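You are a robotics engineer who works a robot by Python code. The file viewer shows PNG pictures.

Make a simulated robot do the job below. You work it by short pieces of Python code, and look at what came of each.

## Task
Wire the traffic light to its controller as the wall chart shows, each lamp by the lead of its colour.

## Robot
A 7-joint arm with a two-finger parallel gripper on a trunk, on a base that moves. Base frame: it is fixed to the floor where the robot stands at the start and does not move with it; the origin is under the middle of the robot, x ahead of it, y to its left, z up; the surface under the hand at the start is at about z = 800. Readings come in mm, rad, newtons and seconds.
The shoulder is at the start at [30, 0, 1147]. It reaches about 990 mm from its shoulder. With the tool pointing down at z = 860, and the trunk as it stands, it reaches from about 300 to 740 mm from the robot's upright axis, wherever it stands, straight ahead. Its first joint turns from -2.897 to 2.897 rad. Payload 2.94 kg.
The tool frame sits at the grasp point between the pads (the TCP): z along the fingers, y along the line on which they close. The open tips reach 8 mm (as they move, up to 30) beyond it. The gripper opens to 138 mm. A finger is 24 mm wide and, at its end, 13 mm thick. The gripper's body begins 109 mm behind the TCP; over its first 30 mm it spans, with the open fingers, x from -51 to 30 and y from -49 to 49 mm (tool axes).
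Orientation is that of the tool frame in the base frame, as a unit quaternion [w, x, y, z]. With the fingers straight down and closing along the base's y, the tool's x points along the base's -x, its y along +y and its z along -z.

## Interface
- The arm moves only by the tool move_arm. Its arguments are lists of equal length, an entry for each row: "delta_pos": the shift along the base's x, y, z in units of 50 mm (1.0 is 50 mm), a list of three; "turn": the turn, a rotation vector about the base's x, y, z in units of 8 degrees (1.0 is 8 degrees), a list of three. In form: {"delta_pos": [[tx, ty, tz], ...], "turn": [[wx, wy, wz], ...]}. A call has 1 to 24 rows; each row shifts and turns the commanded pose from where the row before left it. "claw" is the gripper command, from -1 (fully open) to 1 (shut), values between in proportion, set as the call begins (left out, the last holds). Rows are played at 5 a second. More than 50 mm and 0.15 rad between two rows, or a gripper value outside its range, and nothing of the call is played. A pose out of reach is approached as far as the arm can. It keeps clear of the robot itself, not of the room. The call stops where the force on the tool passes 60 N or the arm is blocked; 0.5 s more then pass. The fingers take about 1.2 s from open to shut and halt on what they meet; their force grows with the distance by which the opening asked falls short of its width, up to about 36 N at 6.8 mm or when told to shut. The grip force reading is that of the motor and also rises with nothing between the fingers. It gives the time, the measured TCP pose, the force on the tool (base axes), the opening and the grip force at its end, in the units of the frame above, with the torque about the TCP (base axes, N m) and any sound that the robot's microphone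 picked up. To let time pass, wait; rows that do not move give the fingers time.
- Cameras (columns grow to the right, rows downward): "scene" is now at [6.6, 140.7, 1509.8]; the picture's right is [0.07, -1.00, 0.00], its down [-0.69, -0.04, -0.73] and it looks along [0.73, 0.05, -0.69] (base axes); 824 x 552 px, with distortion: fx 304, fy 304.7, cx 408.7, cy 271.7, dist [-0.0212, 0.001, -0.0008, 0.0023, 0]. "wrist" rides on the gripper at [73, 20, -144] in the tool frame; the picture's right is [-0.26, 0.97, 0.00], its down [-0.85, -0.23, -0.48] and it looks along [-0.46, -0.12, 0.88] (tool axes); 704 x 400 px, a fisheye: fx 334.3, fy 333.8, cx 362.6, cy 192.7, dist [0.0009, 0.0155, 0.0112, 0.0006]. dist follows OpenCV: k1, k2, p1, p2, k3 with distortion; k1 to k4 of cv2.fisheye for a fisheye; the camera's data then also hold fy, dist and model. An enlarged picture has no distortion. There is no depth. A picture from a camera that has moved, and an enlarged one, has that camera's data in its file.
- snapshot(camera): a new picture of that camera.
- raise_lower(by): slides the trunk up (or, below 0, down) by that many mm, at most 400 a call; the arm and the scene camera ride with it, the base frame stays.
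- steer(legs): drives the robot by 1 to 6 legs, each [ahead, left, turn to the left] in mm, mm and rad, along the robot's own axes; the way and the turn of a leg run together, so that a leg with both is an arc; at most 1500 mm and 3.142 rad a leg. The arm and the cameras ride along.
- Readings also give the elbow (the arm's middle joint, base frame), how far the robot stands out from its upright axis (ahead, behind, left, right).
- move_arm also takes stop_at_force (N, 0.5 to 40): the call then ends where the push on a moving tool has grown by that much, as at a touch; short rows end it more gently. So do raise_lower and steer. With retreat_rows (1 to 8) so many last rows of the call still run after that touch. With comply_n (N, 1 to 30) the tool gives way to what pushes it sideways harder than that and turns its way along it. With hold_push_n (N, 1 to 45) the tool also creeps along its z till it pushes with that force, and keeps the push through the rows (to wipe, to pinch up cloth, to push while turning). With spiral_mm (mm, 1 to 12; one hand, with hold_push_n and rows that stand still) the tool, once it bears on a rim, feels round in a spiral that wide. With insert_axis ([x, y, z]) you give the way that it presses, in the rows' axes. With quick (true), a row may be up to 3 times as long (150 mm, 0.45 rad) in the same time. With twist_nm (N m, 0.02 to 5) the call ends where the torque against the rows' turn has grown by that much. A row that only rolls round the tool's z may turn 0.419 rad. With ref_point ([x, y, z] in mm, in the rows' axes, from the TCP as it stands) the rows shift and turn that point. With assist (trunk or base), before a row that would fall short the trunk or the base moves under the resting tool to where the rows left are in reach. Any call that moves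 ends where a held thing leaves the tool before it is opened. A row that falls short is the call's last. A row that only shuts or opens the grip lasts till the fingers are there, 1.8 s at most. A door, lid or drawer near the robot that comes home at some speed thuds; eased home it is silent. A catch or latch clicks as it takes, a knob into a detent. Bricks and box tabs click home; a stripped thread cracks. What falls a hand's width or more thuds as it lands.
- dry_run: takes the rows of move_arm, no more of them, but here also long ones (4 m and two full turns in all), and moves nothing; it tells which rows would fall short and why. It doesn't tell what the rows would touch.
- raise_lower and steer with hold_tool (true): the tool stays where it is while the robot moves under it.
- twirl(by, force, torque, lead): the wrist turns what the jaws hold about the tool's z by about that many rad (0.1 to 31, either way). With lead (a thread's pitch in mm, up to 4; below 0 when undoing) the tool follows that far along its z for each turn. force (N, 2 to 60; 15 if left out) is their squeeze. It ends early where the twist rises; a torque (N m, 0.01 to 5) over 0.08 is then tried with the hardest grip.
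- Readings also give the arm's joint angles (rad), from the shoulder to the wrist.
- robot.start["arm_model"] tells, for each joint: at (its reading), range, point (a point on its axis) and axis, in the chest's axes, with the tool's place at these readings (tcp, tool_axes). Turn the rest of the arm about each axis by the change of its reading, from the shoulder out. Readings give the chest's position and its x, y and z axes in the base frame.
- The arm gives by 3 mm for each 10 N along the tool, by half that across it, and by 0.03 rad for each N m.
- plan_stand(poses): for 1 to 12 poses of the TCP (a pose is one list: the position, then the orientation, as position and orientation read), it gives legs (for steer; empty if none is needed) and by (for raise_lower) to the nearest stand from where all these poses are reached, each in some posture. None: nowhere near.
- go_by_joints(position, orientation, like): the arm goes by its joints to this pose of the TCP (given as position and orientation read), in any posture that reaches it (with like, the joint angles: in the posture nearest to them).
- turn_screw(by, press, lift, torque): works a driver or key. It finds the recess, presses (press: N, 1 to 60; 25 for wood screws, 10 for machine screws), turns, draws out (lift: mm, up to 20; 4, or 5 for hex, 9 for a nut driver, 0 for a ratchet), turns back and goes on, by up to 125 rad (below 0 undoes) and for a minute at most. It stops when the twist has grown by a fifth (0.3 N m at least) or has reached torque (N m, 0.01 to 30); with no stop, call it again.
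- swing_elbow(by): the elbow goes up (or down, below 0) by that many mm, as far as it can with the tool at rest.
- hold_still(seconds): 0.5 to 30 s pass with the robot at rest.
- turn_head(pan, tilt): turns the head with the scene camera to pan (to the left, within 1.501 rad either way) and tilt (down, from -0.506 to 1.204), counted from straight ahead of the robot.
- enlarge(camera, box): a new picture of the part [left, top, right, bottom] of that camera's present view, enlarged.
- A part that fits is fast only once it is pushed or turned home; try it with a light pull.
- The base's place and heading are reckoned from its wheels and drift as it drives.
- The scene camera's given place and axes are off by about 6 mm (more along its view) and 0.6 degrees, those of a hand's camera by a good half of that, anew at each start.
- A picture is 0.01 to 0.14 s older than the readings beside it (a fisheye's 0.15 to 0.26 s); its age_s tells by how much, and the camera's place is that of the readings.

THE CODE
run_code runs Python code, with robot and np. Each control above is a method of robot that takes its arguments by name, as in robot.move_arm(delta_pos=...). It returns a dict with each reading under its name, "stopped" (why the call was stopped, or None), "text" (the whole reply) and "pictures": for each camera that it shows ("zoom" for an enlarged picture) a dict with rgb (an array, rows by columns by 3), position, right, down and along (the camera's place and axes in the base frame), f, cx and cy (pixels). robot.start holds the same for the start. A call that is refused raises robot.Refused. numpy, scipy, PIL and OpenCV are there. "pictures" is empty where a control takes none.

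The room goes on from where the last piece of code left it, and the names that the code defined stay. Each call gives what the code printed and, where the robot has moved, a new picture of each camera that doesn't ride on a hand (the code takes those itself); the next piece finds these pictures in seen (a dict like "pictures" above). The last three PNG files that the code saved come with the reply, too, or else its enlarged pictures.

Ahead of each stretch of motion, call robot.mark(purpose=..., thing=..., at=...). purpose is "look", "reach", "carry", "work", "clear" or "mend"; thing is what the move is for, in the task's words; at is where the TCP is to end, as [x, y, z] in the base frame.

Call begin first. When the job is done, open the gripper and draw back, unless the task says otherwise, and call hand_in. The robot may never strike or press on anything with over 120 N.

Request:
begin()

```text
The code runs in /workdir/runs/start0.
clock: 0.0
position: [338.2, -317.1, 994.0]
orientation: [0.0, 0.0, 1.0, 0.0]
force: [0.5, -0.7, 0.2]
torque: [-0.01, -0.01, 0.03]
opening: 137.8
grip_force: 0.1
joint angles: [0.792, 0.358, -0.01, 1.939, 0.005, 0.845, -0.805]
elbow: [145.4, -114.3, 1473.4]
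trunk travel left (down, up): [-368.0, 86.0]
robot x, y, heading: [2.0, -1.1, -0.0]
stands out: [391.0, 283.0, 283.0, 410.0]
chest position: [-1.0, 0.1, 1146.9]
chest axes: [[1.0, 0.0, 0.0], [0.0, 1.0, 0.0], [0.0, 0.0, 1.0]]
head pan, tilt: [0.065, 0.757]
at 0 s; pictures: scene
```

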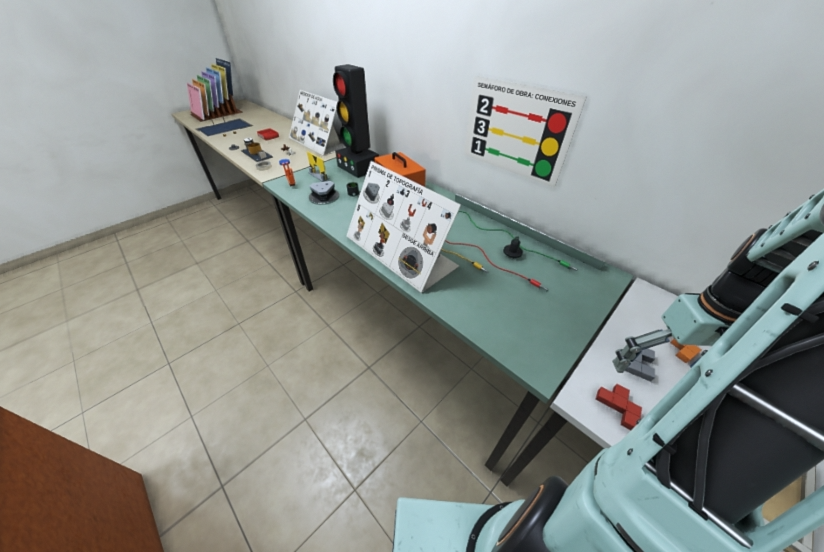

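```python
print(robot.start.keys())
print(robot.start['arm_model'])
for k,v in robot.start['pictures']['scene'].items():
    if k!='rgb': print(k,v)
from PIL import Image
r=robot.enlarge(camera='scene',box=[450,60,610,200])
r=robot.enlarge(camera='scene',box=[270,50,470,230])
r=robot.enlarge(camera='scene',box=[400,180,620,330])
print(r['text'])
```

```text
dict_keys(['stopped', 'text', 'clock', 'position', 'orientation', 'force', 'torque', 'opening', 'grip_force', 'joint angles', 'elbow', 'trunk travel left (down, up)', 'robot x, y, heading', 'stands out', 'chest position', 'chest axes', 'head pan, tilt', 'pictures', 'arm_model'])
{'at': [0.79186, 0.35727, -0.00977, 1.93976, 0.00454, 0.84439, -0.8039], 'range': [[-2.86234, 2.86234], [-1.46608, 2.05949], [-2.56563, 2.56563], [0.03491, 2.56563], [-2.86234, 2.86234], [-2.00713, 2.00713], [-3.00197, 3.00197]], 'point': [[30.0, 0.0, -140.0], [30.0, 0.0, 0.0], [56.6, -26.9, 101.2], [140.8, -112.7, 325.3], [214.7, -189.2, 276.5], [338.2, -317.3, 118.4], [338.2, -317.3, 48.4]], 'axis': [[0.0, 0.0, -1.0], [0.7116, 0.7026, 0.0], [0.2458, -0.2489, 0.9368], [0.718, 0.696, -0.0034], [0.5187, -0.5384, -0.6642], [0.7201, 0.6939, 0.0], [0.0, 0.0, -1.0]], 'slides': [False, False, False, False, False, False, False], 'tcp': [338.2, -317.3, -153.6], 'tool_axes': [[-1.0, 0.0, 0.0], [0.0, 1.0, 0.0], [0.0, 0.0, -1.0]]}
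position [   6.6  140.7 1509.8]
right [ 0.0651 -0.9979  0.    ]
down [-0.6856 -0.0448 -0.7266]
along [ 0.7251  0.0473 -0.687 ]
f 304.0
cx 408.7
cy 271.7
fy 304.7
dist [-0.0212  0.001  -0.0008  0.0023  0.    ]
model radial
age_s 0.046
3.64 times; it has an f, cx and cy of its own
at 0 s; pictures: 002_zoom.png, 003_zoom.png, 004_zoom.png
```

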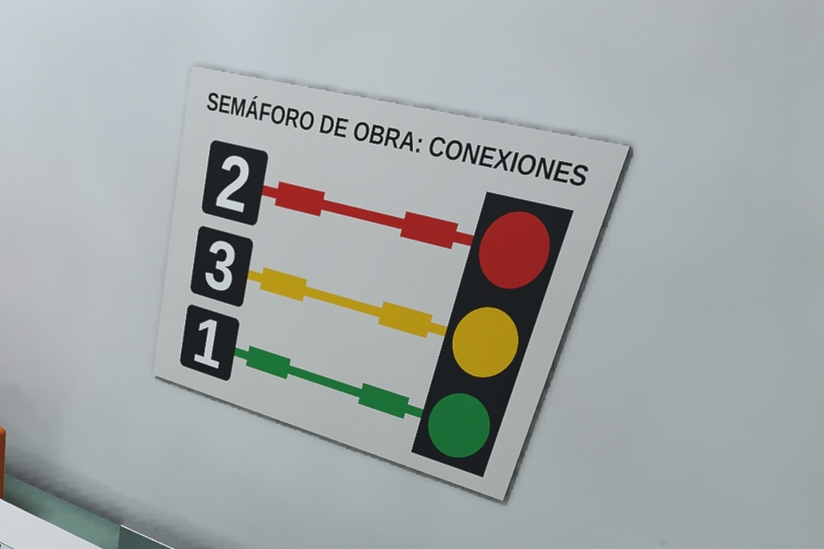

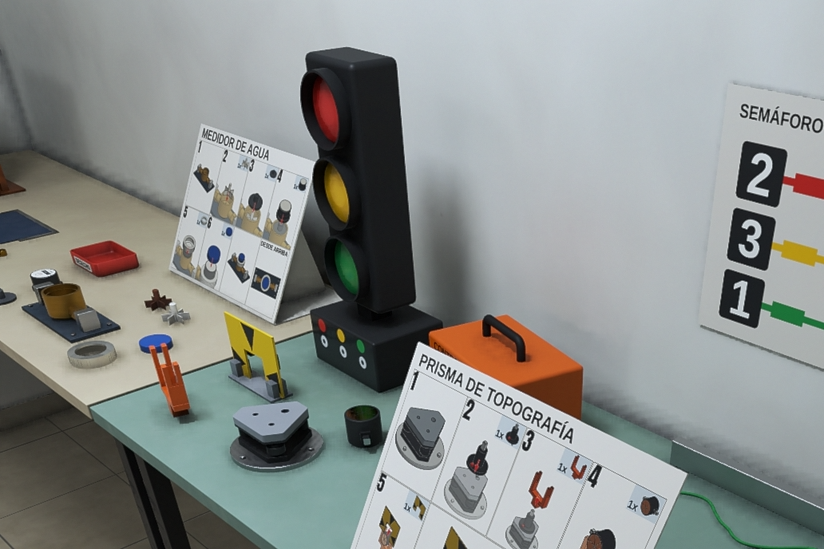

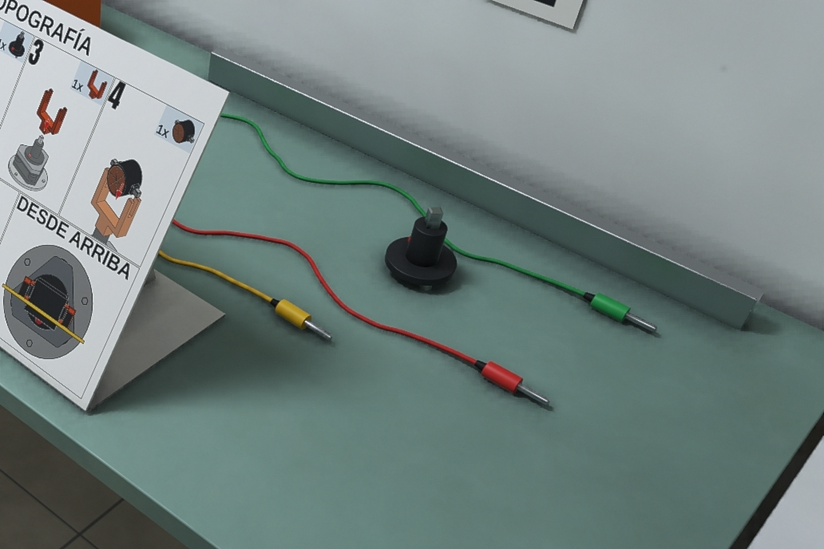

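```python
import cv2
def ray(p,u,v):
    f=p['f']; fy=p.get('fy',f)
    K=np.array([[f,0,p['cx']],[0,fy,p['cy']],[0,0,1.]])
    pt=np.array([[[u,v]]],float)
    m=p.get('model')
    if m=='radial': x,y=cv2.undistortPoints(pt,K,np.array(p['dist']))[0,0]
    elif m is not None and 'fish' in m: x,y=cv2.fisheye.undistortPoints(pt,K,np.array(p['dist'])[:4])[0,0]
    else: x,y=(u-p['cx'])/f,(v-p['cy'])/fy
    d=np.array(p['along'])+x*np.array(p['right'])+y*np.array(p['down'])
    return np.array(p['position'],float),d/np.linalg.norm(d)
def onz(p,u,v,z=800):
    o,d=ray(p,u,v); return o+d*(z-o[2])/d[2]
np.set_printoptions(precision=1,suppress=True)
P0=robot.start['pictures']['scene']
for n,(u,v) in dict(gFL=(262,184),gFR=(549,400),gBR=(634,277),wFL=(551,406),wBL=(638,278),signL=(346,236),signR=(421,292),signRb=(460,265),yel=(478,266),red=(534,283),grn=(565,264),blk=(513,252),TL1=(336,166),TL2=(356,177),tribrach=(323,197),brown=(140,473),brown2=(0,406),brown3=(160,552)).items():
    print(n,onz(P0,u,v))
```

```text
gFL [1336.3  955.5  800. ]
gFR [ 337.8 -169.2  800. ]
gBR [ 778.5 -566.8  800. ]
wFL [ 323.7 -170.1  800. ]
wBL [ 774.4 -578.1  800. ]
signL [940.9 446.1 800. ]
signR [664.9 144.5 800. ]
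signRb [801.1  13.8 800. ]
yel [800.  -48.2 800. ]
red [ 728.6 -223.1  800. ]
grn [ 830.1 -353.5  800. ]
blk [ 884.6 -183.3  800. ]
TL1 [1557.5  636.3  800. ]
TL2 [1435.9  503.   800. ]
tribrach [1229.  617.  800.]
brown [124.9 698.7 800. ]
brown2 [ 223.6 1140.   800. ]
brown3 [ 13.4 580.5 800. ]
at 0 s; pictures: none, as the robot has not moved
```

```python
robot.mark(purpose='look',thing='free floor in front of the table',at=[338,-317,994])
r=robot.turn_head(pan=0.95,tilt=0.85)
print(r['text']); print(r['pictures'].keys())
```

```text
clock: 1.6
position: [338.2, -317.1, 993.9]
orientation: [0.0, 0.0, 1.0, 0.0]
force: [0.4, 0.0, -0.4]
torque: [-0.01, 0.0, 0.0]
opening: 137.8
grip_force: 0.0
joint angles: [0.792, 0.358, -0.01, 1.939, 0.005, 0.845, -0.805]
elbow: [145.4, -114.3, 1473.4]
trunk travel left (down, up): [-368.0, 86.0]
robot x, y, heading: [2.0, -1.1, -0.0]
stands out: [391.0, 283.0, 298.0, 410.0]
chest position: [-1.0, 0.1, 1146.9]
chest axes: [[1.0, 0.0, 0.0], [0.0, 1.0, 0.0], [0.0, 0.0, 1.0]]
head pan, tilt: [0.949, 0.85]
dict_keys([])
at 2 s; pictures: scene
```

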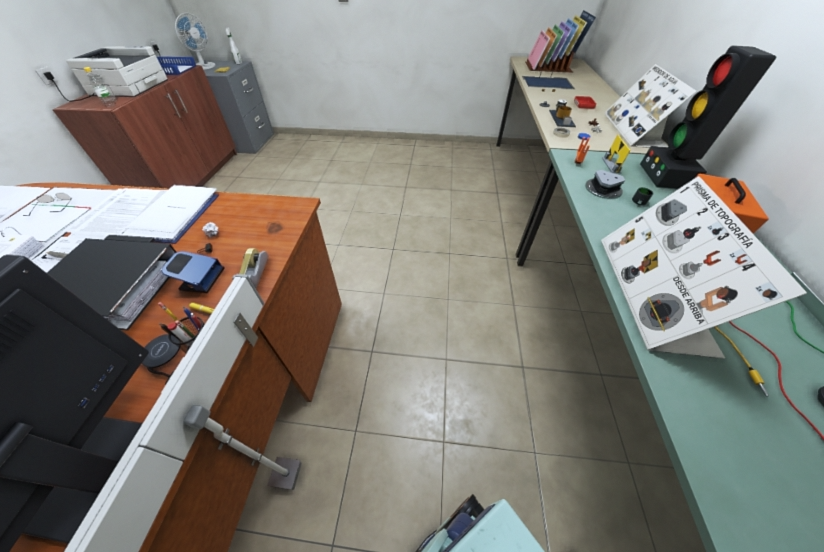

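```python
P1=seen['scene']
O=np.array([337.8,-169.2,0]); S=np.array([1336.3-337.8,955.5+169.2,0]); S/=np.linalg.norm(S); D=np.array([S[1],-S[0],0])
def T(p): p=np.array(p,float); return np.array([(p-O)@S,(p-O)@D,p[2]])
def B(s,d,z): return O+s*S+d*D+np.array([0,0,z])
print(S*1000,D*1000,np.arctan2(D[1],D[0]), P1['position'])
for n,(u,v,z) in dict(deskfloor1=(341,305,0),deskfloor2=(310,401,0),desktop=(320,199,750),foot=(298,470,0),foot2=(293,490,0),leg=(521,265,0),gFL=(549,149,800),gF=(706,550,800),signL=(601,241,800),signR=(647,349,800),robotcorner=(503,500,300),part=(250,280,1000),rob=(470,497,300)).items():
    p=onz(P1,u,v,z);print(n,p,T(p))
print(T([0,0,0]))
r=robot.enlarge(camera='scene',box=[150,330,550,552])
r=robot.enlarge(camera='scene',box=[560,110,780,260])
```

```text
[663.9 747.8   0. ] [ 747.8 -663.9    0. ] -0.7260294298735082 [ -32.2  201.8 1502. ]
deskfloor1 [ 250.7 1296.8    0. ] [ 1038.5 -1038.4     0. ]
deskfloor2 [-132.9  880.     0. ] [  472.1 -1048.5     0. ]
desktop [ 286.1 1285.3  750. ] [ 1053.4 -1004.3   750. ]
foot [-292.6  643.9    0. ] [  189.5 -1011.3     0. ]
foot2 [-337.3  589.5    0. ] [  119.2 -1008.5     0. ]
leg [1384.7  885.6    0. ] [1483.8   82.6    0. ]
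gFL [1329.   948.3  800. ] [1493.8   -0.7  800. ]
gF [ 370.7 -118.3  800. ] [ 59.9  -9.2 800. ]
signL [937.6 436.7 800. ] [851.3  46.3 800. ]
signR [665.7 140.5 800. ] [449.3  39.6 800. ]
robotcorner [262.  97. 300.] [ 148.8 -233.5  300. ]
part [ -68.8  741.6 1000. ] [ 411.2 -908.7 1000. ]
rob [181.9 164.6 300. ] [ 146.1 -338.2  300. ]
[ -97.7 -364.9    0. ]
at 2 s; pictures: 007_zoom.png, 008_zoom.png
```

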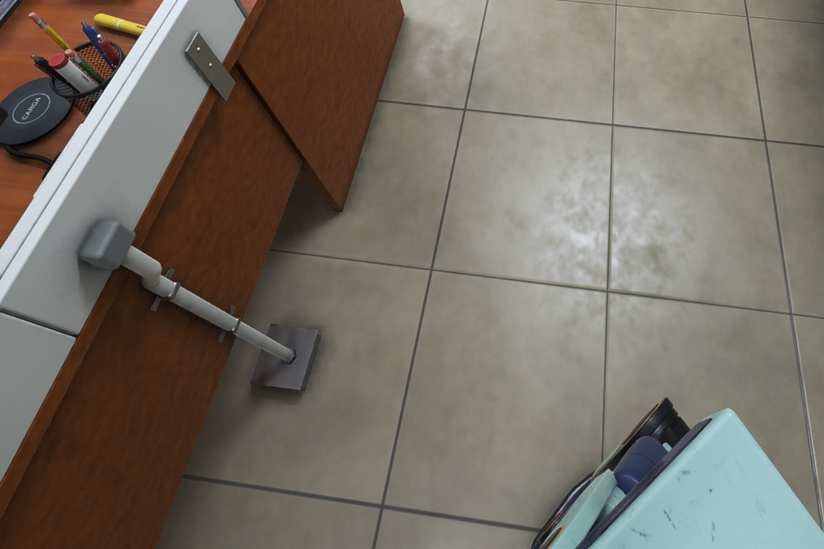

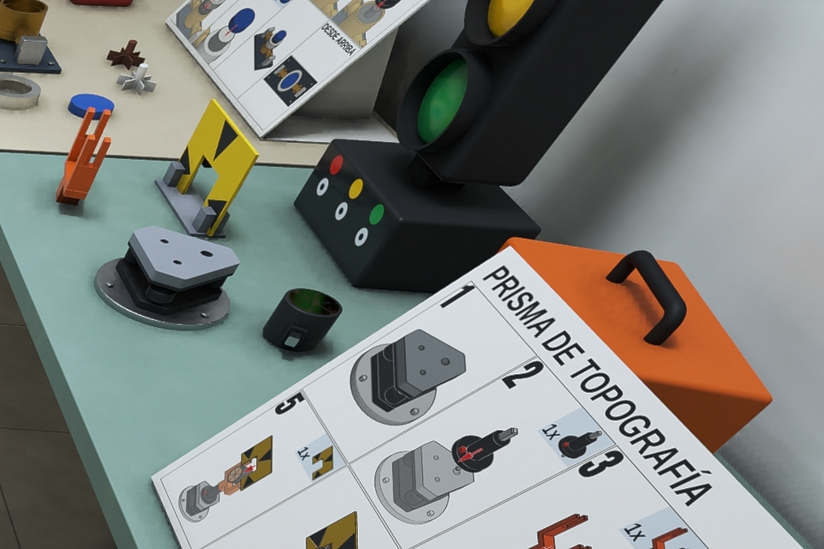

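```python
def leg_for(pose,target_xy,dth):
    x,y,h=pose
    dx=np.array(target_xy[:2])-np.array([x,y])
    loc=np.array([[np.cos(h),np.sin(h)],[-np.sin(h),np.cos(h)]])@dx
    if abs(dth)>1e-6:
        M=np.array([[np.sin(dth),-(1-np.cos(dth))],[1-np.cos(dth),np.sin(dth)]])/dth
        loc=np.linalg.solve(M,loc)
    return [float(loc[0]),float(loc[1]),float(dth)]
H=float(np.arctan2(D[1],D[0]))
p1=B(300,-420,0); p2=B(930,-420,0)
l1=leg_for([2,-1.1,0],p1,H); l2=leg_for([p1[0],p1[1],H],p2,0)
print(l1,l2)
robot.mark(purpose='reach',thing='leads and controller',at=list(B(930-317,-420+338,994)))
r=robot.steer(legs=[l1,l2]); print(r['text'])
r=robot.turn_head(pan=0.0,tilt=0.78); print(r['text'])
```

```text
[89.45871126014052, 400.42105943698226, -0.7260294298735082] [1.2488976384066868e-13, 630.0, 0.0]
clock: 11.0
position: [666.4, 326.9, 993.2]
orientation: [0.0, 0.347, 0.938, -0.001]
force: [0.2, 0.6, 0.2]
torque: [0.02, 0.03, 0.02]
opening: 137.8
grip_force: 0.0
joint angles: [0.791, 0.358, -0.01, 1.941, 0.003, 0.843, -0.803]
elbow: [649.4, 609.2, 1473.1]
trunk travel left (down, up): [-368.0, 86.0]
robot x, y, heading: [615.4, 785.6, -0.71]
stands out: [391.0, 283.0, 298.0, 410.0]
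chest position: [615.9, 788.3, 1147.3]
chest axes: [[0.7598, -0.6502, 0.0], [0.6502, 0.7598, -0.0005], [0.0003, 0.0004, 1.0]]
head pan, tilt: [0.949, 0.85]
clock: 12.6
position: [666.0, 326.5, 993.0]
orientation: [0.0, 0.347, 0.938, 0.0]
force: [-0.5, 0.1, -0.7]
torque: [-0.01, 0.0, 0.01]
opening: 137.8
grip_force: 0.0
joint angles: [0.792, 0.358, -0.01, 1.939, 0.005, 0.845, -0.805]
elbow: [649.4, 609.2, 1473.1]
trunk travel left (down, up): [-368.0, 86.0]
robot x, y, heading: [615.2, 785.4, -0.71]
stands out: [391.0, 283.0, 283.0, 410.0]
chest position: [615.4, 787.8, 1147.3]
chest axes: [[0.7598, -0.6502, 0.0], [0.6502, 0.7598, 0.0], [0.0, 0.0, 1.0]]
head pan, tilt: [0.002, 0.78]
at 13 s; pictures: scene
```

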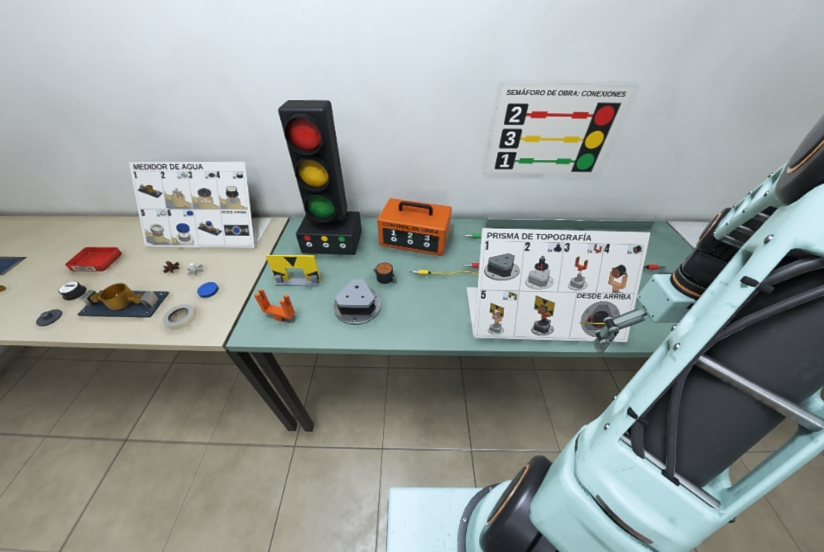

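```python
P2=seen['scene']
Z={}
def zoom(name,box,cam='scene'):
    r=robot.enlarge(camera=cam,box=box); Z[name]=r['pictures']['zoom']; return Z[name]
zoom('all2',[240,170,520,358]); zoom('ctl2',[350,180,490,274]); zoom('tl2',[260,180,400,274])
print(P2['position'],T(P2['position']))
```

```text
[ 707.7  887.1 1507.9] [1035.5 -424.7 1507.9]
at 13 s; pictures: 012_zoom.png, 013_zoom.png, 014_zoom.png
```

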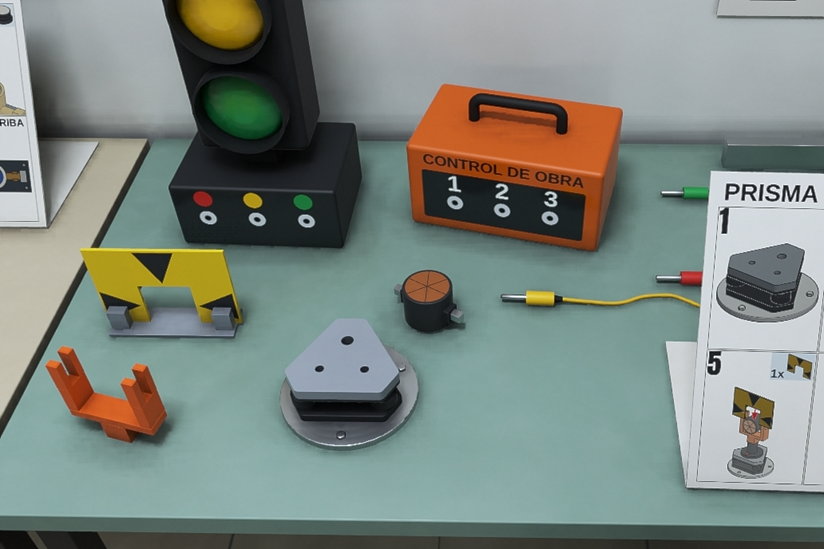

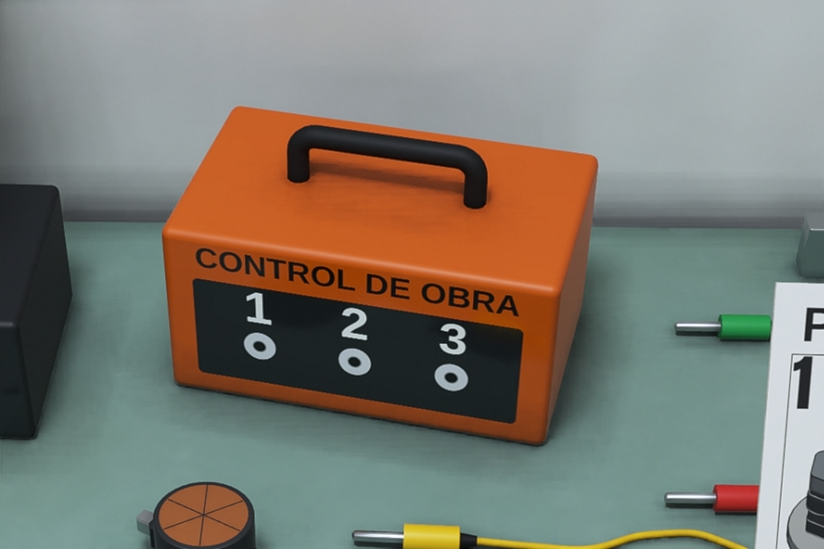

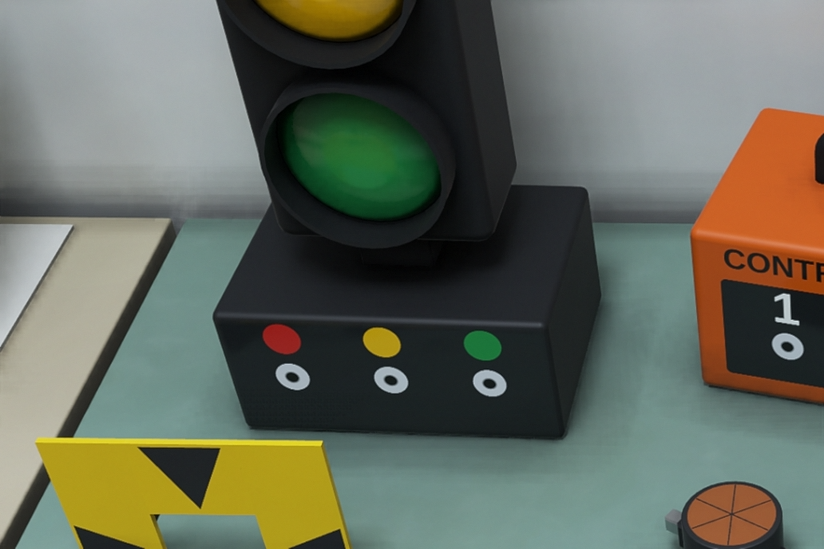

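```python
zoom('pl2',[390,212,520,299]); zoom('head2',[200,90,470,270]); zoom('sign2',[450,195,700,362])
```

```text
at 13 s; pictures: 015_zoom.png, 016_zoom.png, 017_zoom.png
```

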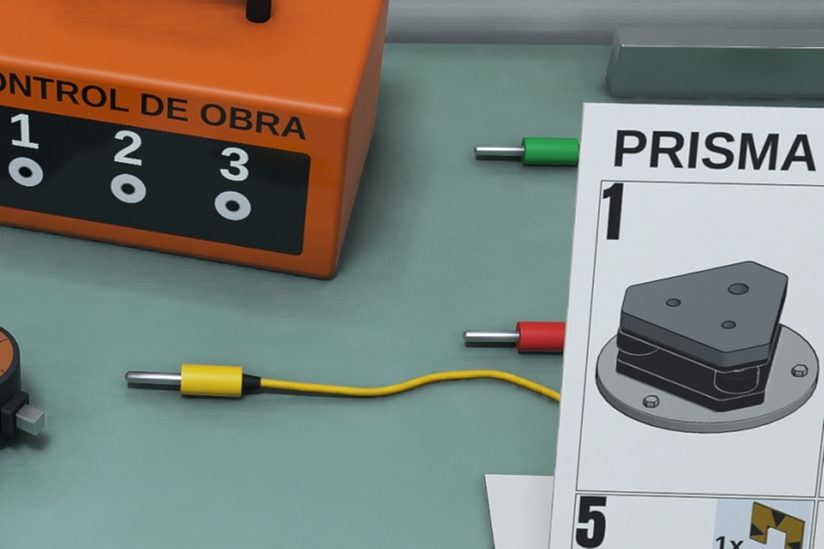

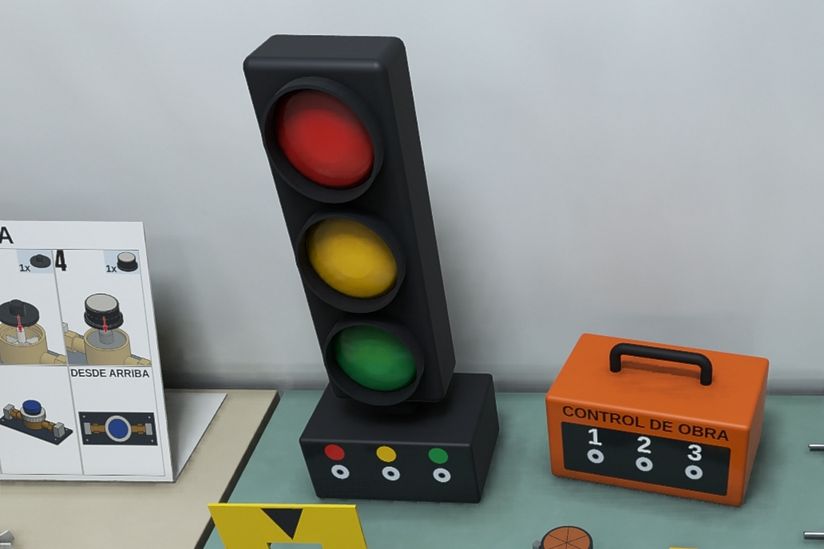

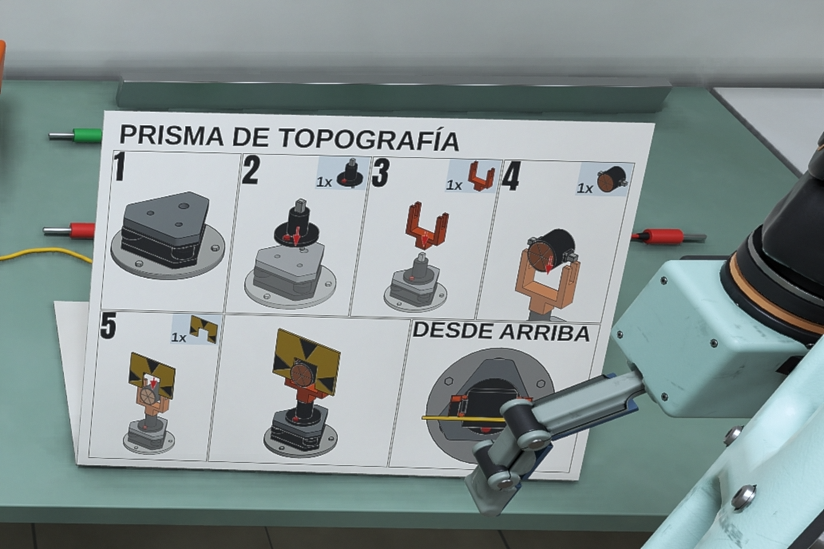

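```python
import os,glob
print(sorted(os.listdir('.')))
im=Image.open('003_zoom.png'); print(im.info, im.size)
print({k:v for k,v in Z['tl2'].items() if k!='rgb'})
r=robot.snapshot(camera='wrist'); W0=r['pictures']['wrist']; print({k:v for k,v in W0.items() if k!='rgb'})
Image.fromarray(W0['rgb']).save('w.png')
```

```text
['.link', '.mark', '.new', '.shown', 'now.json', 'pics', 'printed.txt']
Traceback (most recent call last):
  File "code8", line 3, in <module>
    im=Image.open('003_zoom.png'); print(im.info, im.size)
FileNotFoundError: [Errno 2] No such file or directory: '003_zoom.png'
at 13 s; pictures: none, as the robot has not moved
```

```python
print(sorted(os.listdir('pics')))
print({k:v for k,v in Z['tl2'].items() if k!='rgb'})
r=robot.snapshot(camera='wrist'); W0=r['pictures']['wrist']; print({k:v for k,v in W0.items() if k!='rgb'})
Image.fromarray(W0['rgb']).save('w.png')
for f in sorted(glob.glob('pics/*003*')): print(f,Image.open(f).info)
```

```text
['000_scene.json', '000_scene.png', '000_wrist.json', '000_wrist.png', '001_scene.json', '001_scene.png', '002_zoom.json', '002_zoom.png', '003_zoom.json', '003_zoom.png', '004_zoom.json', '004_zoom.png', '006_scene.json', '006_scene.png', '007_zoom.json', '007_zoom.png', '008_zoom.json', '008_zoom.png', '011_scene.json', '011_scene.png', '012_zoom.json', '012_zoom.png', '013_zoom.json', '013_zoom.png', '014_zoom.json', '014_zoom.png', '015_zoom.json', '015_zoom.png', '016_zoom.json', '016_zoom.png', '017_zoom.json', '017_zoom.png']
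{'position': array([ 707.7,  887.1, 1507.9]), 'right': array([-0.6, -0.8,  0. ]), 'down': array([-0.5,  0.5, -0.7]), 'along': array([ 0.5, -0.5, -0.7]), 'f': 1766.6, 'cx': 873.8, 'cy': 535.5, 'age_s': 0.042}
{'position': array([ 624.1,  389.4, 1138. ]), 'right': array([0.8, 0.6, 0. ]), 'down': array([ 0.5, -0.7,  0.5]), 'along': array([ 0.3, -0.4, -0.9]), 'f': 334.3, 'cx': 362.6, 'cy': 192.7, 'fy': 333.8, 'dist': array([0., 0., 0., 0.]), 'model': 'fisheye', 'age_s': 0.212}
Traceback (most recent call last):
  File "code9", line 5, in <module>
    for f in sorted(glob.glob('pics/*003*')): print(f,Image.open(f).info)
                                                      ~~~~~~~~~~^^^
PIL.UnidentifiedImageError: cannot identify image file 'pics/003_zoom.json'
at 13 s; pictures: w.png
```

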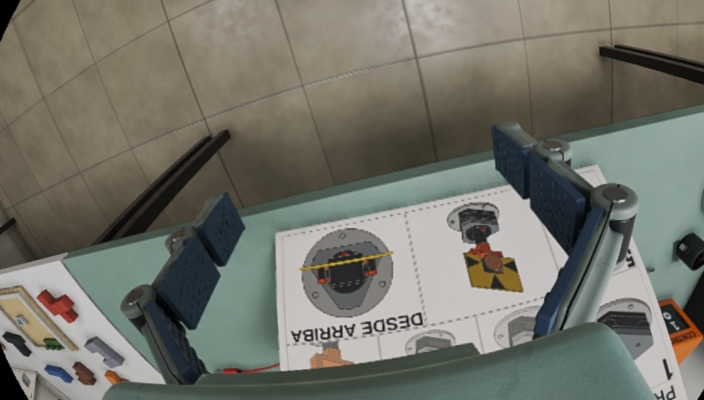

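```python
import json
def loadpic(n):
    j=json.load(open(f'pics/{n}.json')); j['rgb']=np.array(Image.open(f'pics/{n}.png').convert('RGB')); return j
z3=loadpic('003_zoom'); z4=loadpic('004_zoom'); z8=loadpic('008_zoom')
print({k:v for k,v in z3.items() if k!='rgb'})
def tri(obs):
    A=np.zeros((3,3)); b=np.zeros(3); rs=[ray(*o) for o in obs]
    for o,d in rs:
        M=np.eye(3)-np.outer(d,d); A+=M; b+=M@o
    x=np.linalg.solve(A,b)
    return x,np.array([np.linalg.norm(np.cross(x-o,d)) for o,d in rs])
def proj(p,X):
    X=np.atleast_2d(np.array(X,float))-np.array(p['position'])
    c=np.stack([X@np.array(p['right']),X@np.array(p['down']),X@np.array(p['along'])],1)
    f=p['f']; fy=p.get('fy',f); K=np.array([[f,0,p['cx']],[0,fy,p['cy']],[0,0,1.]])
    m=p.get('model')
    if m=='radial': uv=cv2.projectPoints(c,np.zeros(3),np.zeros(3),K,np.array(p['dist']))[0][:,0]
    elif m=='fisheye': uv=cv2.fisheye.projectPoints(c[:,None,:],np.zeros(3),np.zeros(3),K,np.array(p['dist'])[:4])[0][:,0]
    else: uv=np.stack([f*c[:,0]/c[:,2]+p['cx'],fy*c[:,1]/c[:,2]+p['cy']],1)
    return uv
for n,o in dict(R=[(z3,324,341),(z8,322,187),(Z['tl2'],292.5,377)],Y=[(z3,343,351),(z8,341,211),(Z['tl2'],391,380)],G=[(z3,363,362),(z8,361,237),(Z['tl2'],490,383)],
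  TLbr=[(z3,378,392),(z8,358,288),(Z['tl2'],565,437)], TLtr=[(z3,374,343),(z8,398,221),(Z['tl2'],546,326)],
  signTL=[(z3,418,342),(z8,510,246),(Z['sign2'],105,111)], signTR=[(z4,230,93),(Z['sign2'],655,123)], signBR=[(z4,86,411),(Z['sign2'],579,480)],
  tgtTL=[(z3,224,313),(z8,213,99),(Z['all2'],81,249)], tgtTR=[(z3,272,338),(z8,258,154),(Z['all2'],224,250)],
  tabFL=[(z3,90,406),(P1,549,149),(P2,225,347)],
  prismtop=[(z3,362,412),(z8,312,304),(Z['all2'],427,286)],
  ctlTBR=[(z3,582,367),(z8,772,399),(Z['ctl2'],597,157)], ctlTFL=[(z3,429,333),(z8,510,238),(Z['ctl2'],164,232)],
  redtip=[(z4,550,405),(Z['sign2'],705,238)],
  ).items():
    x,e=tri(o); print(n,x,T(x),e)
```

```text
{'position': [6.6, 140.7, 1509.8], 'right': [0.0651, -0.9979, 0.0], 'down': [-0.6856, -0.0448, -0.7266], 'along': [0.7251, 0.0473, -0.687], 'f': 912.0, 'cx': 532.1, 'cy': 674.1, 'age_s': 0.046}
R [1573.8  613.5  820.8] [1405.9  404.6  820.8] [2.8 4.2 2.7]
Y [1530.6  569.8  822.4] [1344.6  401.4  822.4] [2.6 4.  3. ]
G [1488.2  526.1  823.2] [1283.7  398.7  823.2] [2.3 3.7 2.9]
TLbr [1459.9  496.1  782.8] [1242.5  397.5  782.8] [5.4 7.8 4.1]
TLtr [1460.7  497.1  867.6] [1243.8  397.4  867.6] [2.9 2.4 2.4]
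signTL [1058.5  344.2 1050.1] [ 862.5  198.1 1050.1] [1.5 2.6 1.5]
signTR [ 775.4   42.2 1051.6] [ 448.6  186.9 1051.6] [0.1 0.1]
signBR [664.5 144.3 796.9] [451.4  36.2 796.9] [0.8 0.8]
tgtTL [1532.8  767.2  884.5] [1493.7  272.   884.5] [3.1 4.4 1.7]
tgtTR [1426.7  653.8  889.4] [1338.3  267.9  889.4] [2.6 3.9 1.7]
tabFL [1385.5  982.4  773.1] [1556.8   18.9  773.1] [6.7 3.8 6.5]
prismtop [1296.3  487.9  829.4] [1127.7  280.5  829.4] [3.2 3.5 2.5]
ctlTBR [1331.2  149.4  900.2] [897.8 531.4 900.2] [2.3 4.3 2.3]
ctlTFL [1445.   399.6  896.9] [1160.4  450.4  896.9] [2.3 3.8 2.1]
redtip [ 702.9 -264.8  792.3] [170.9 336.5 792.3] [0.6 0.6]
at 13 s; pictures: none, as the robot has not moved
```

```python
ZT=798
A2=Z['all2']
def vert(p,u,v,base,dirn):
    # intersection with vertical plane through base with horizontal direction dirn
    o,d=ray(p,u,v); n=np.cross(dirn,[0,0,1.]); return o+d*((base-o)@n)/(d@n)
pts=dict(edgeL=(P2,228,346),edgeM=(A2,0,517),edgeM2=(A2,823,521),edgeR=(Z['sign2'],640,516),backL=(A2,150,141),backR=(A2,720,145),
 TLbl=(Z['tl2'],249,427),TLbr=(Z['tl2'],565,437),Cbl=(Z['ctl2'],175,384),Cbr=(Z['ctl2'],545,446),
 tgtFL=(A2,109,337),tgtFR=(A2,236,338),tgtBR=(A2,243,323),triF=(A2,340,449),triL=(A2,280,400),triR=(A2,419,395),prismF=(A2,428,333),forkF=(A2,120,441),
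 signbaseBL=(A2,667,342),signFL=(A2,688,488),signFR=(Z['sign2'],579,480),railL=(A2,722,167),railR=(Z['sign2'],661,112))
for n,o in pts.items():
    x=onz(*o,ZT); print(n,T(x))
pl=Z['pl2']
for n,o in dict(ytip=(pl,126,380),yb0=(pl,182,380.5),yb1=(pl,242,381.5),yboot=(pl,261,383),yup=(pl,212,365),ydn=(pl,212,397),rtip=(pl,464,337.5),rb0=(pl,518,337.5),gtip=(pl,475,152),gb0=(pl,524,151.5),r2tip=(Z['sign2'],705,238),r2b0=(Z['sign2'],683,237),r2b1=(Z['sign2'],645,236)).items():
    x=onz(*o,ZT+9); print(n,T(x))
a=onz(*pts['TLbl'],ZT); b=onz(*pts['TLbr'],ZT); dn=(a-b)/np.linalg.norm(a-b)
for uv in [(292.5,377),(391,380),(490,383),(546,326),(215,317)]: print('TL',T(vert(Z['tl2'],*uv,a,dn)))
a=onz(*pts['Cbl'],ZT); b=onz(*pts['Cbr'],ZT); dn=(a-b)/np.linalg.norm(a-b)
for uv in [(260,346),(354.5,361.5),(451,377.5),(164,232),(560,293)]: print('C',T(vert(Z['ctl2'],*uv,a,dn)))
for n,o in dict(ytip=(z4,331,338),yb0=(z4,307,321),yb1=(z4,280,305),rtip=(z4,550,405),rb0=(z4,519,385),rb1=(z4,486,369),gtip=(z4,657,331),gb0=(z4,626,315),gb1=(z4,594,301),railR=(z4,745,327),railL=(z4,208,80),signbaseBR=(z4,225,315),blk=(z4,420,275),signBR=(z4,86,411)).items():
    x=onz(*o,ZT+9); print(n,T(x))
for n,o in dict(hoodG=[(z3,331,280),(z8,413,143),(Z['tl2'],380,247)],headTL=[(z3,305,53),(Z['head2'],245,58)],headTR=[(z3,352,65),(Z['head2'],382,64)]).items():
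    x,e=tri(o); print(n,T(x),e)
```

```text
edgeL [1530.6   -0.1  798. ]
edgeM [1499.4   -2.2  798. ]
edgeM2 [747.4   8.2 798. ]
edgeR [420.    1.8 798. ]
backL [1541.2  593.2  798. ]
backR [746.8 598.9 798. ]
TLbl [1431.9  379.8  798. ]
TLbr [1238.   374.4  798. ]
Cbl [1158.7  425.6  798. ]
Cbr [932.  372.1 798. ]
tgtFL [1474.4  222.3  798. ]
tgtFR [1334.9  223.5  798. ]
tgtBR [1332.3  246.2  798. ]
triF [1199.4   78.9  798. ]
triL [1269.8  138.4  798. ]
triR [1127.9  147.7  798. ]
prismF [1125.2  235.   798. ]
forkF [1417.2   84.2  798. ]
signbaseBL [863.7 226.7 798. ]
signFL [865.8  41.  798. ]
signFR [452.6  34.5 798. ]
railL [752.3 547.7 798. ]
railR [103.6 548.3 798. ]
ytip [1045.7  281.8  807. ]
yb0 [1016.7  282.   807. ]
yb1 [985.7 281.8 807. ]
yboot [975.9 280.9 807. ]
yup [1001.   293.8  807. ]
ydn [1001.4  270.2  807. ]
rtip [867.2 317.2 807. ]
rb0 [838.6 317.7 807. ]
gtip [843.6 476.2 807. ]
gb0 [814.7 477.3 807. ]
r2tip [189.2 320.  807. ]
r2b0 [210.9 321.  807. ]
r2b1 [249.1 321.8 807. ]
TL [1395.5  378.8  838.8]
TL [1336.6  377.1  838.8]
TL [1277.6  375.5  838.8]
TL [1238.5  374.4  882.6]
TL [1430.6  379.8  882. ]
C [1103.6  412.6  839.3]
C [1046.7  399.2  839.1]
C [989.7 385.7 838.9]
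C [1157.3  425.2  912. ]
C [932.6 372.3 911.4]
ytip [349.7 256.9 807. ]
yb0 [378.8 260.3 807. ]
yb1 [410.1 260.6 807. ]
rtip [167.7 321.1 807. ]
rb0 [198.4 324.3 807. ]
rb1 [228.9 321.8 807. ]
gtip [142.5 479.9 807. ]
gb0 [172.5 480.9 807. ]
gb1 [202.7 478.6 807. ]
railR [ 87.2 543.5 807. ]
railL [719.5 533.7 807. ]
signbaseBR [438.1 212.2 807. ]
blk [340.1 394.1 807. ]
signBR [445.4  30.2 807. ]
hoodG [1327.4  398.9  931.6] [22.  21.3 10.9]
headTL [1400.2  445.1 1251.8] [2.5 2.5]
headTR [1278.5  440.7 1250.5] [1. 1.]
at 13 s; pictures: none, as the robot has not moved
```

```python
from scipy.spatial.transform import Rotation as Rot
UP=np.array([0,0,1.])
def Rtool(yaw_deg,alpha_deg):
    # plug points along yaw (0 = +d, +90 = +s); hand leans back toward the cable by alpha; camera on the cable side
    y=np.radians(yaw_deg); a=np.radians(alpha_deg)
    f=np.cos(y)*D+np.sin(y)*S
    z=np.sin(a)*f-np.cos(a)*UP; x=-np.cos(a)*f-np.sin(a)*UP
    return np.stack([x,np.cross(z,x),z],1)
def quat(R): q=Rot.from_matrix(R).as_quat(); return [float(q[3]),float(q[0]),float(q[1]),float(q[2])]
def Rq(q): return Rot.from_quat([q[1],q[2],q[3],q[0]]).as_matrix()
def pose(s,d,z,yaw,al=25,back=20):
    R=Rtool(yaw,al); p=B(s,d,z)-back*R[:,2]; return [float(v) for v in p]+quat(R)
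poses=dict(rL=pose(823,317,807,90),yL=pose(1001,282,807,90),gL=pose(799,477,807,90),TR=pose(1395,363,839,0),TG=pose(1278,360,839,0),C1=pose(1107,398,839,-13),C3=pose(993,370,839,-13),gR=pose(730,470,807,-90),rR=pose(815,320,807,-90))
for ks in (['gL'],['rL'],['TR'],['rL','TR'],['gL','TG'],['gR','C1'],list(poses)):
    try:
        r=robot.plan_stand(poses=[poses[k] for k in ks]); print(ks,r['text'])
    except Exception as e: print(ks,e)
print(tri([(P0,398,498),(P1,503,500)]))
for z in (200,300,400): print(T(onz(P2,390,488,z))-T([615.2,785.4,0]))
print(T([615.2,785.4,0]))
```

```text
['gL'] legs: [[300.0, -225.0, 0.0]]
by: 0.0
['rL'] legs: [[150.0, -150.0, 0.0]]
by: 0.0
['TR'] legs: [[225.0, 150.0, 0.0]]
by: 0.0
['rL', 'TR'] legs: [[300.0, 75.0, 0.0]]
by: 0.0
['gL', 'TG'] legs: [[300.0, -75.0, 0.0]]
by: 0.0
['gR', 'C1'] legs: [[300.0, -75.0, 0.0]]
by: 0.0
['rL', 'yL', 'gL', 'TR', 'TG', 'C1', 'C3', 'gR', 'rR'] legs: [[300.0, 0.0, 0.0]]
by: 0.0
(array([  87.9,  160.2, 1016.2]), array([1.4, 1.4]))
[210.1 221.6 200. ]
[204.6 204.8 300. ]
[199. 188. 400.]
[ 898.  -426.3    0. ]
at 13 s; pictures: scene
```

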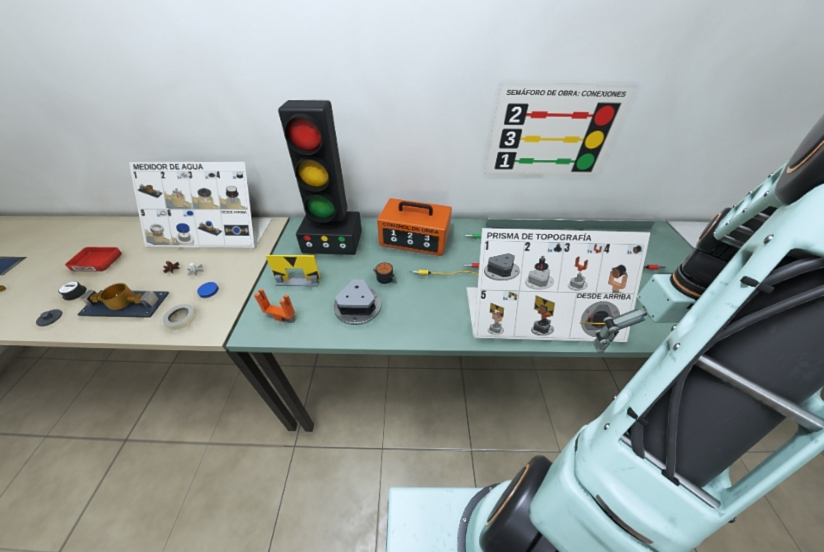

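```python
from scipy.spatial.transform import Slerp
from scipy.interpolate import PchipInterpolator
AM=robot.start['arm_model']
last=dict(position=[666.0,326.5,993.0],orientation=[0.0,0.347,0.938,0.0])
def cur(): return np.array(last['position'],float),Rq(last['orientation'])
def rows_for(wps,step=40,ang=0.13,start=None,nmin=2,ease=True):
    p0,R0=start if start is not None else cur()
    Ps=[p0]+[np.array(w[0],float) for w in wps]; Rs=[R0]+[w[1] for w in wps]
    c=[0]
    for i in range(1,len(Ps)):
        c.append(c[-1]+max(np.linalg.norm(Ps[i]-Ps[i-1])/step,Rot.from_matrix(Rs[i]@Rs[i-1].T).magnitude()/ang,1e-3))
    c=np.array(c); fp=PchipInterpolator(c,np.array(Ps)); fr=Slerp(c,Rot.from_matrix(np.array(Rs)))
    n=max(nmin,int(np.ceil(c[-1]+(1.0 if ease else 0))))
    w=np.ones(n)
    if ease and n>2: w[0]=w[-1]=0.5
    t=np.clip(np.concatenate([[0],np.cumsum(w)])/w.sum()*c[-1],0,c[-1])
    P=fp(t); Rr=fr(t)
    dp=(np.diff(P,axis=0)/50).tolist()
    tn=[((Rr[i+1]*Rr[i].inv()).as_rotvec()/np.radians(8)).tolist() for i in range(n)]
    return dp,tn
def show(r):
    p=np.array(r['position']); R=Rq(r['orientation']); F=np.array(r['force'])
    f=np.cross(R[:,1],UP); yaw=np.degrees(np.arctan2(f@S,f@D)); al=np.degrees(np.arctan2(R[:,2]@f/np.linalg.norm(f),-R[2,2]))
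    print('t',r['clock'],'sdz',T(p),'yaw %.1f al %.1f roll %.1f'%(yaw,al,np.degrees(np.arcsin(R[2,1]))),'F(s,d,z)',np.array([F@S,F@D,F[2]]),'open',r['opening'],'grip',r['grip_force'],'stop',r['stopped'])
    print('   q',list(r['joint angles']),'elbow',T(r['elbow']))
def move(wps,claw=None,step=40,ang=0.13,still=0,nmin=2,**kw):
    global last
    dp,tn=rows_for(wps,step,ang,nmin=nmin)
    dp+=[[0,0,0]]*still; tn+=[[0,0,0]]*still
    assert len(dp)<=24,len(dp)
    if claw is not None: kw['claw']=claw
    last=robot.move_arm(delta_pos=dp,turn=tn,**kw); show(last); return last
def dry(wps,step=40,ang=0.13):
    dp,tn=rows_for(wps,step,ang); print(len(dp),robot.dry_run(delta_pos=dp,turn=tn)['text'])
def claw_for(o): return 1-o/69.
dry([(B(815,70,1135),Rtool(90,25))])
```

```text
14 every row is in reach
at 13 s; pictures: scene
```

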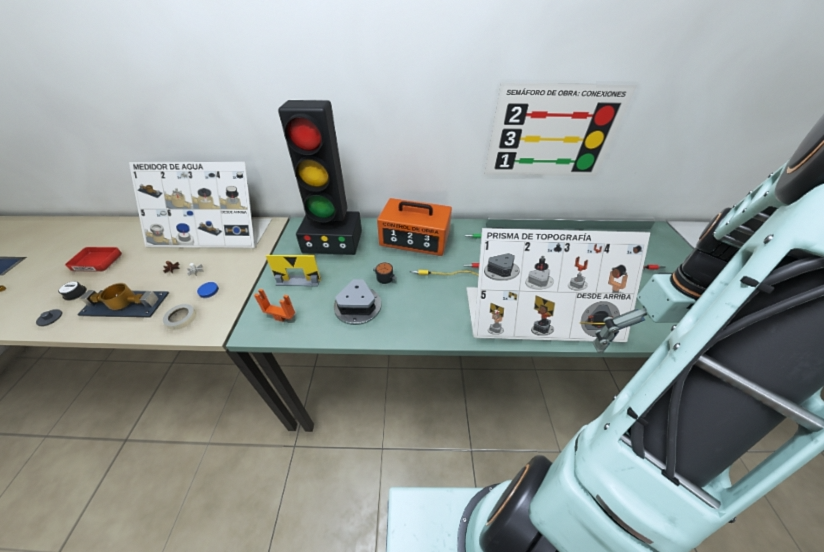

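```python
robot.mark(purpose='reach',thing='left plug of the red lead',at=list(B(815,317,830)))
r=move([(B(820,70,1130),Rtool(90,25))],claw=claw_for(40))
print(r['pictures'].keys())
Wp={}
def wsnap(name,save=True):
    r=robot.snapshot(camera='wrist'); p=r['pictures']['wrist']; p['tcp']=np.array(last['position']); p['R']=Rq(last['orientation']); Wp[name]=p
    if save: Image.fromarray(p['rgb']).resize((1056,600),Image.LANCZOS).save(name+'.png')
    return p
wsnap('w1'); print(r['text'])
```

```text
t 16.0 sdz [ 820.    68.9 1130.4] yaw 89.9 al 24.9 roll -0.0 F(s,d,z) [0.3 0.  0.2] open 39.9 grip 0.0 stop None
   q [0.749, 0.419, 0.45, 1.541, 0.243, 1.361, -1.941] elbow [ 795.  -257.6 1466. ]
dict_keys([])
clock: 16.0
position: [933.7, 398.3, 1130.4]
orientation: [0.197, -0.4, 0.891, 0.088]
force: [0.2, 0.2, 0.2]
torque: [0.03, -0.02, 0.01]
opening: 39.9
grip_force: 0.0
joint angles: [0.749, 0.419, 0.45, 1.541, 0.243, 1.361, -1.941]
elbow: [673.0, 596.3, 1466.0]
joints allow a turn about the tool's z of: [5.236, -2.094]
trunk travel left (down, up): [-368.0, 86.0]
robot x, y, heading: [615.2, 785.4, -0.71]
stands out: [544.0, 283.0, 283.0, 283.0]
chest position: [615.4, 787.9, 1147.3]
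chest axes: [[0.7598, -0.6502, 0.0001], [0.6502, 0.7598, 0.0], [-0.0001, 0.0001, 1.0]]
head pan, tilt: [0.002, 0.78]
at 16 s; pictures: scene, w1.png
```

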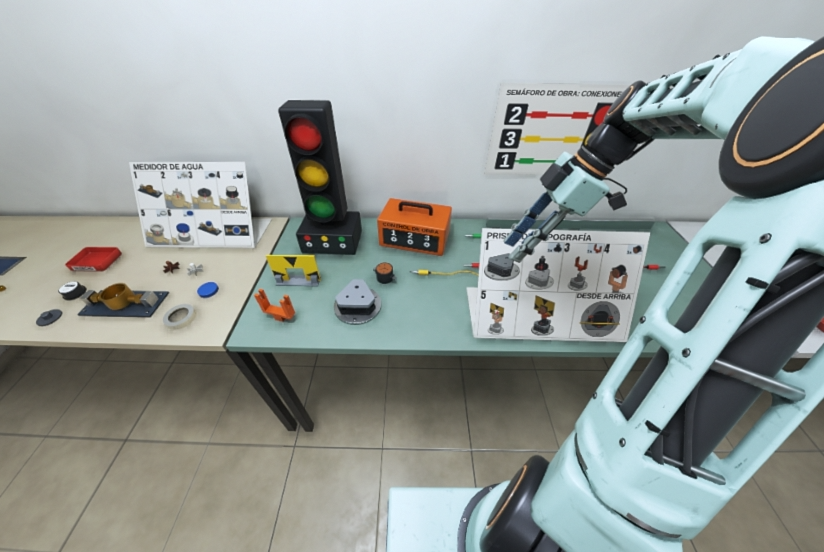

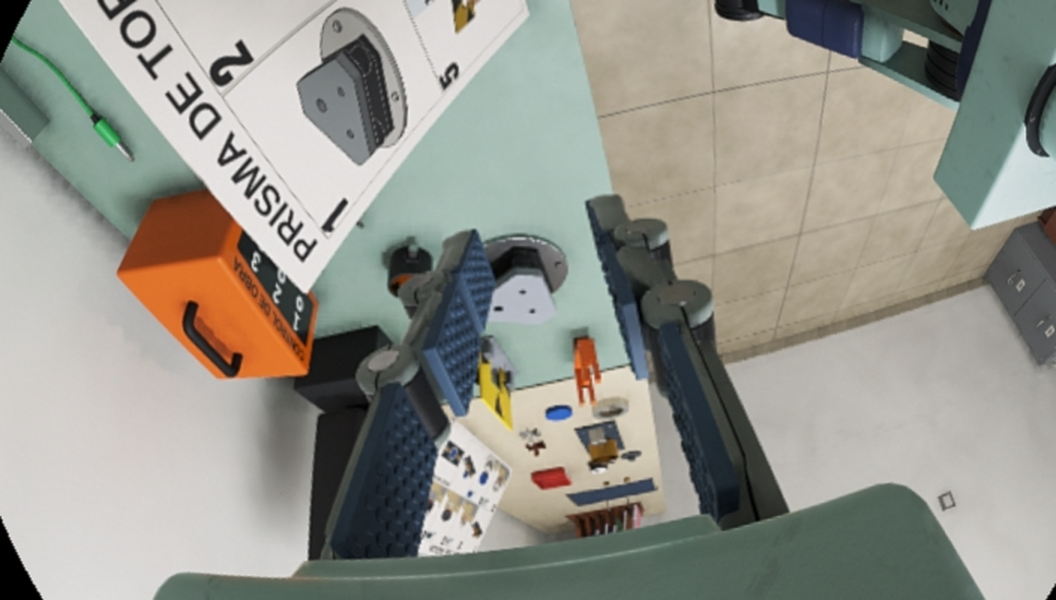

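```python
w=Wp['w1']; P3=seen['scene']
x,e=tri([(w,975/1.5,228/1.5),(P3,390,488)]); print('chest corner',T(x),e)
o,d=ray(w,935/1.5,178/1.5); t=np.linalg.norm((x-o)[:2])/np.linalg.norm(d[:2]); print('bottom',T(o+t*d))
for uv,z in [((718,10),60),((790,30),200),((858,58),200),((955,105),200)]: print(T(onz(w,uv[0]/1.5,uv[1]/1.5,z)))
zoom('hand3',[480,130,690,270])
zoom('wf3',[230,110,510,310],'wrist')
zoom('wb3',[460,0,704,170],'wrist')
```

```text
chest corner [1064.  -339.   999.4] [0.3 0.3]
bottom [1065.1 -338.   922.7]
[1253.6 -405.3   60. ]
[1267.2 -540.   200. ]
[1376.8 -761.   200. ]
[ 1597.5 -1207.6   200. ]
at 16 s; pictures: 032_zoom.png, 033_zoom.png, 034_zoom.png
```

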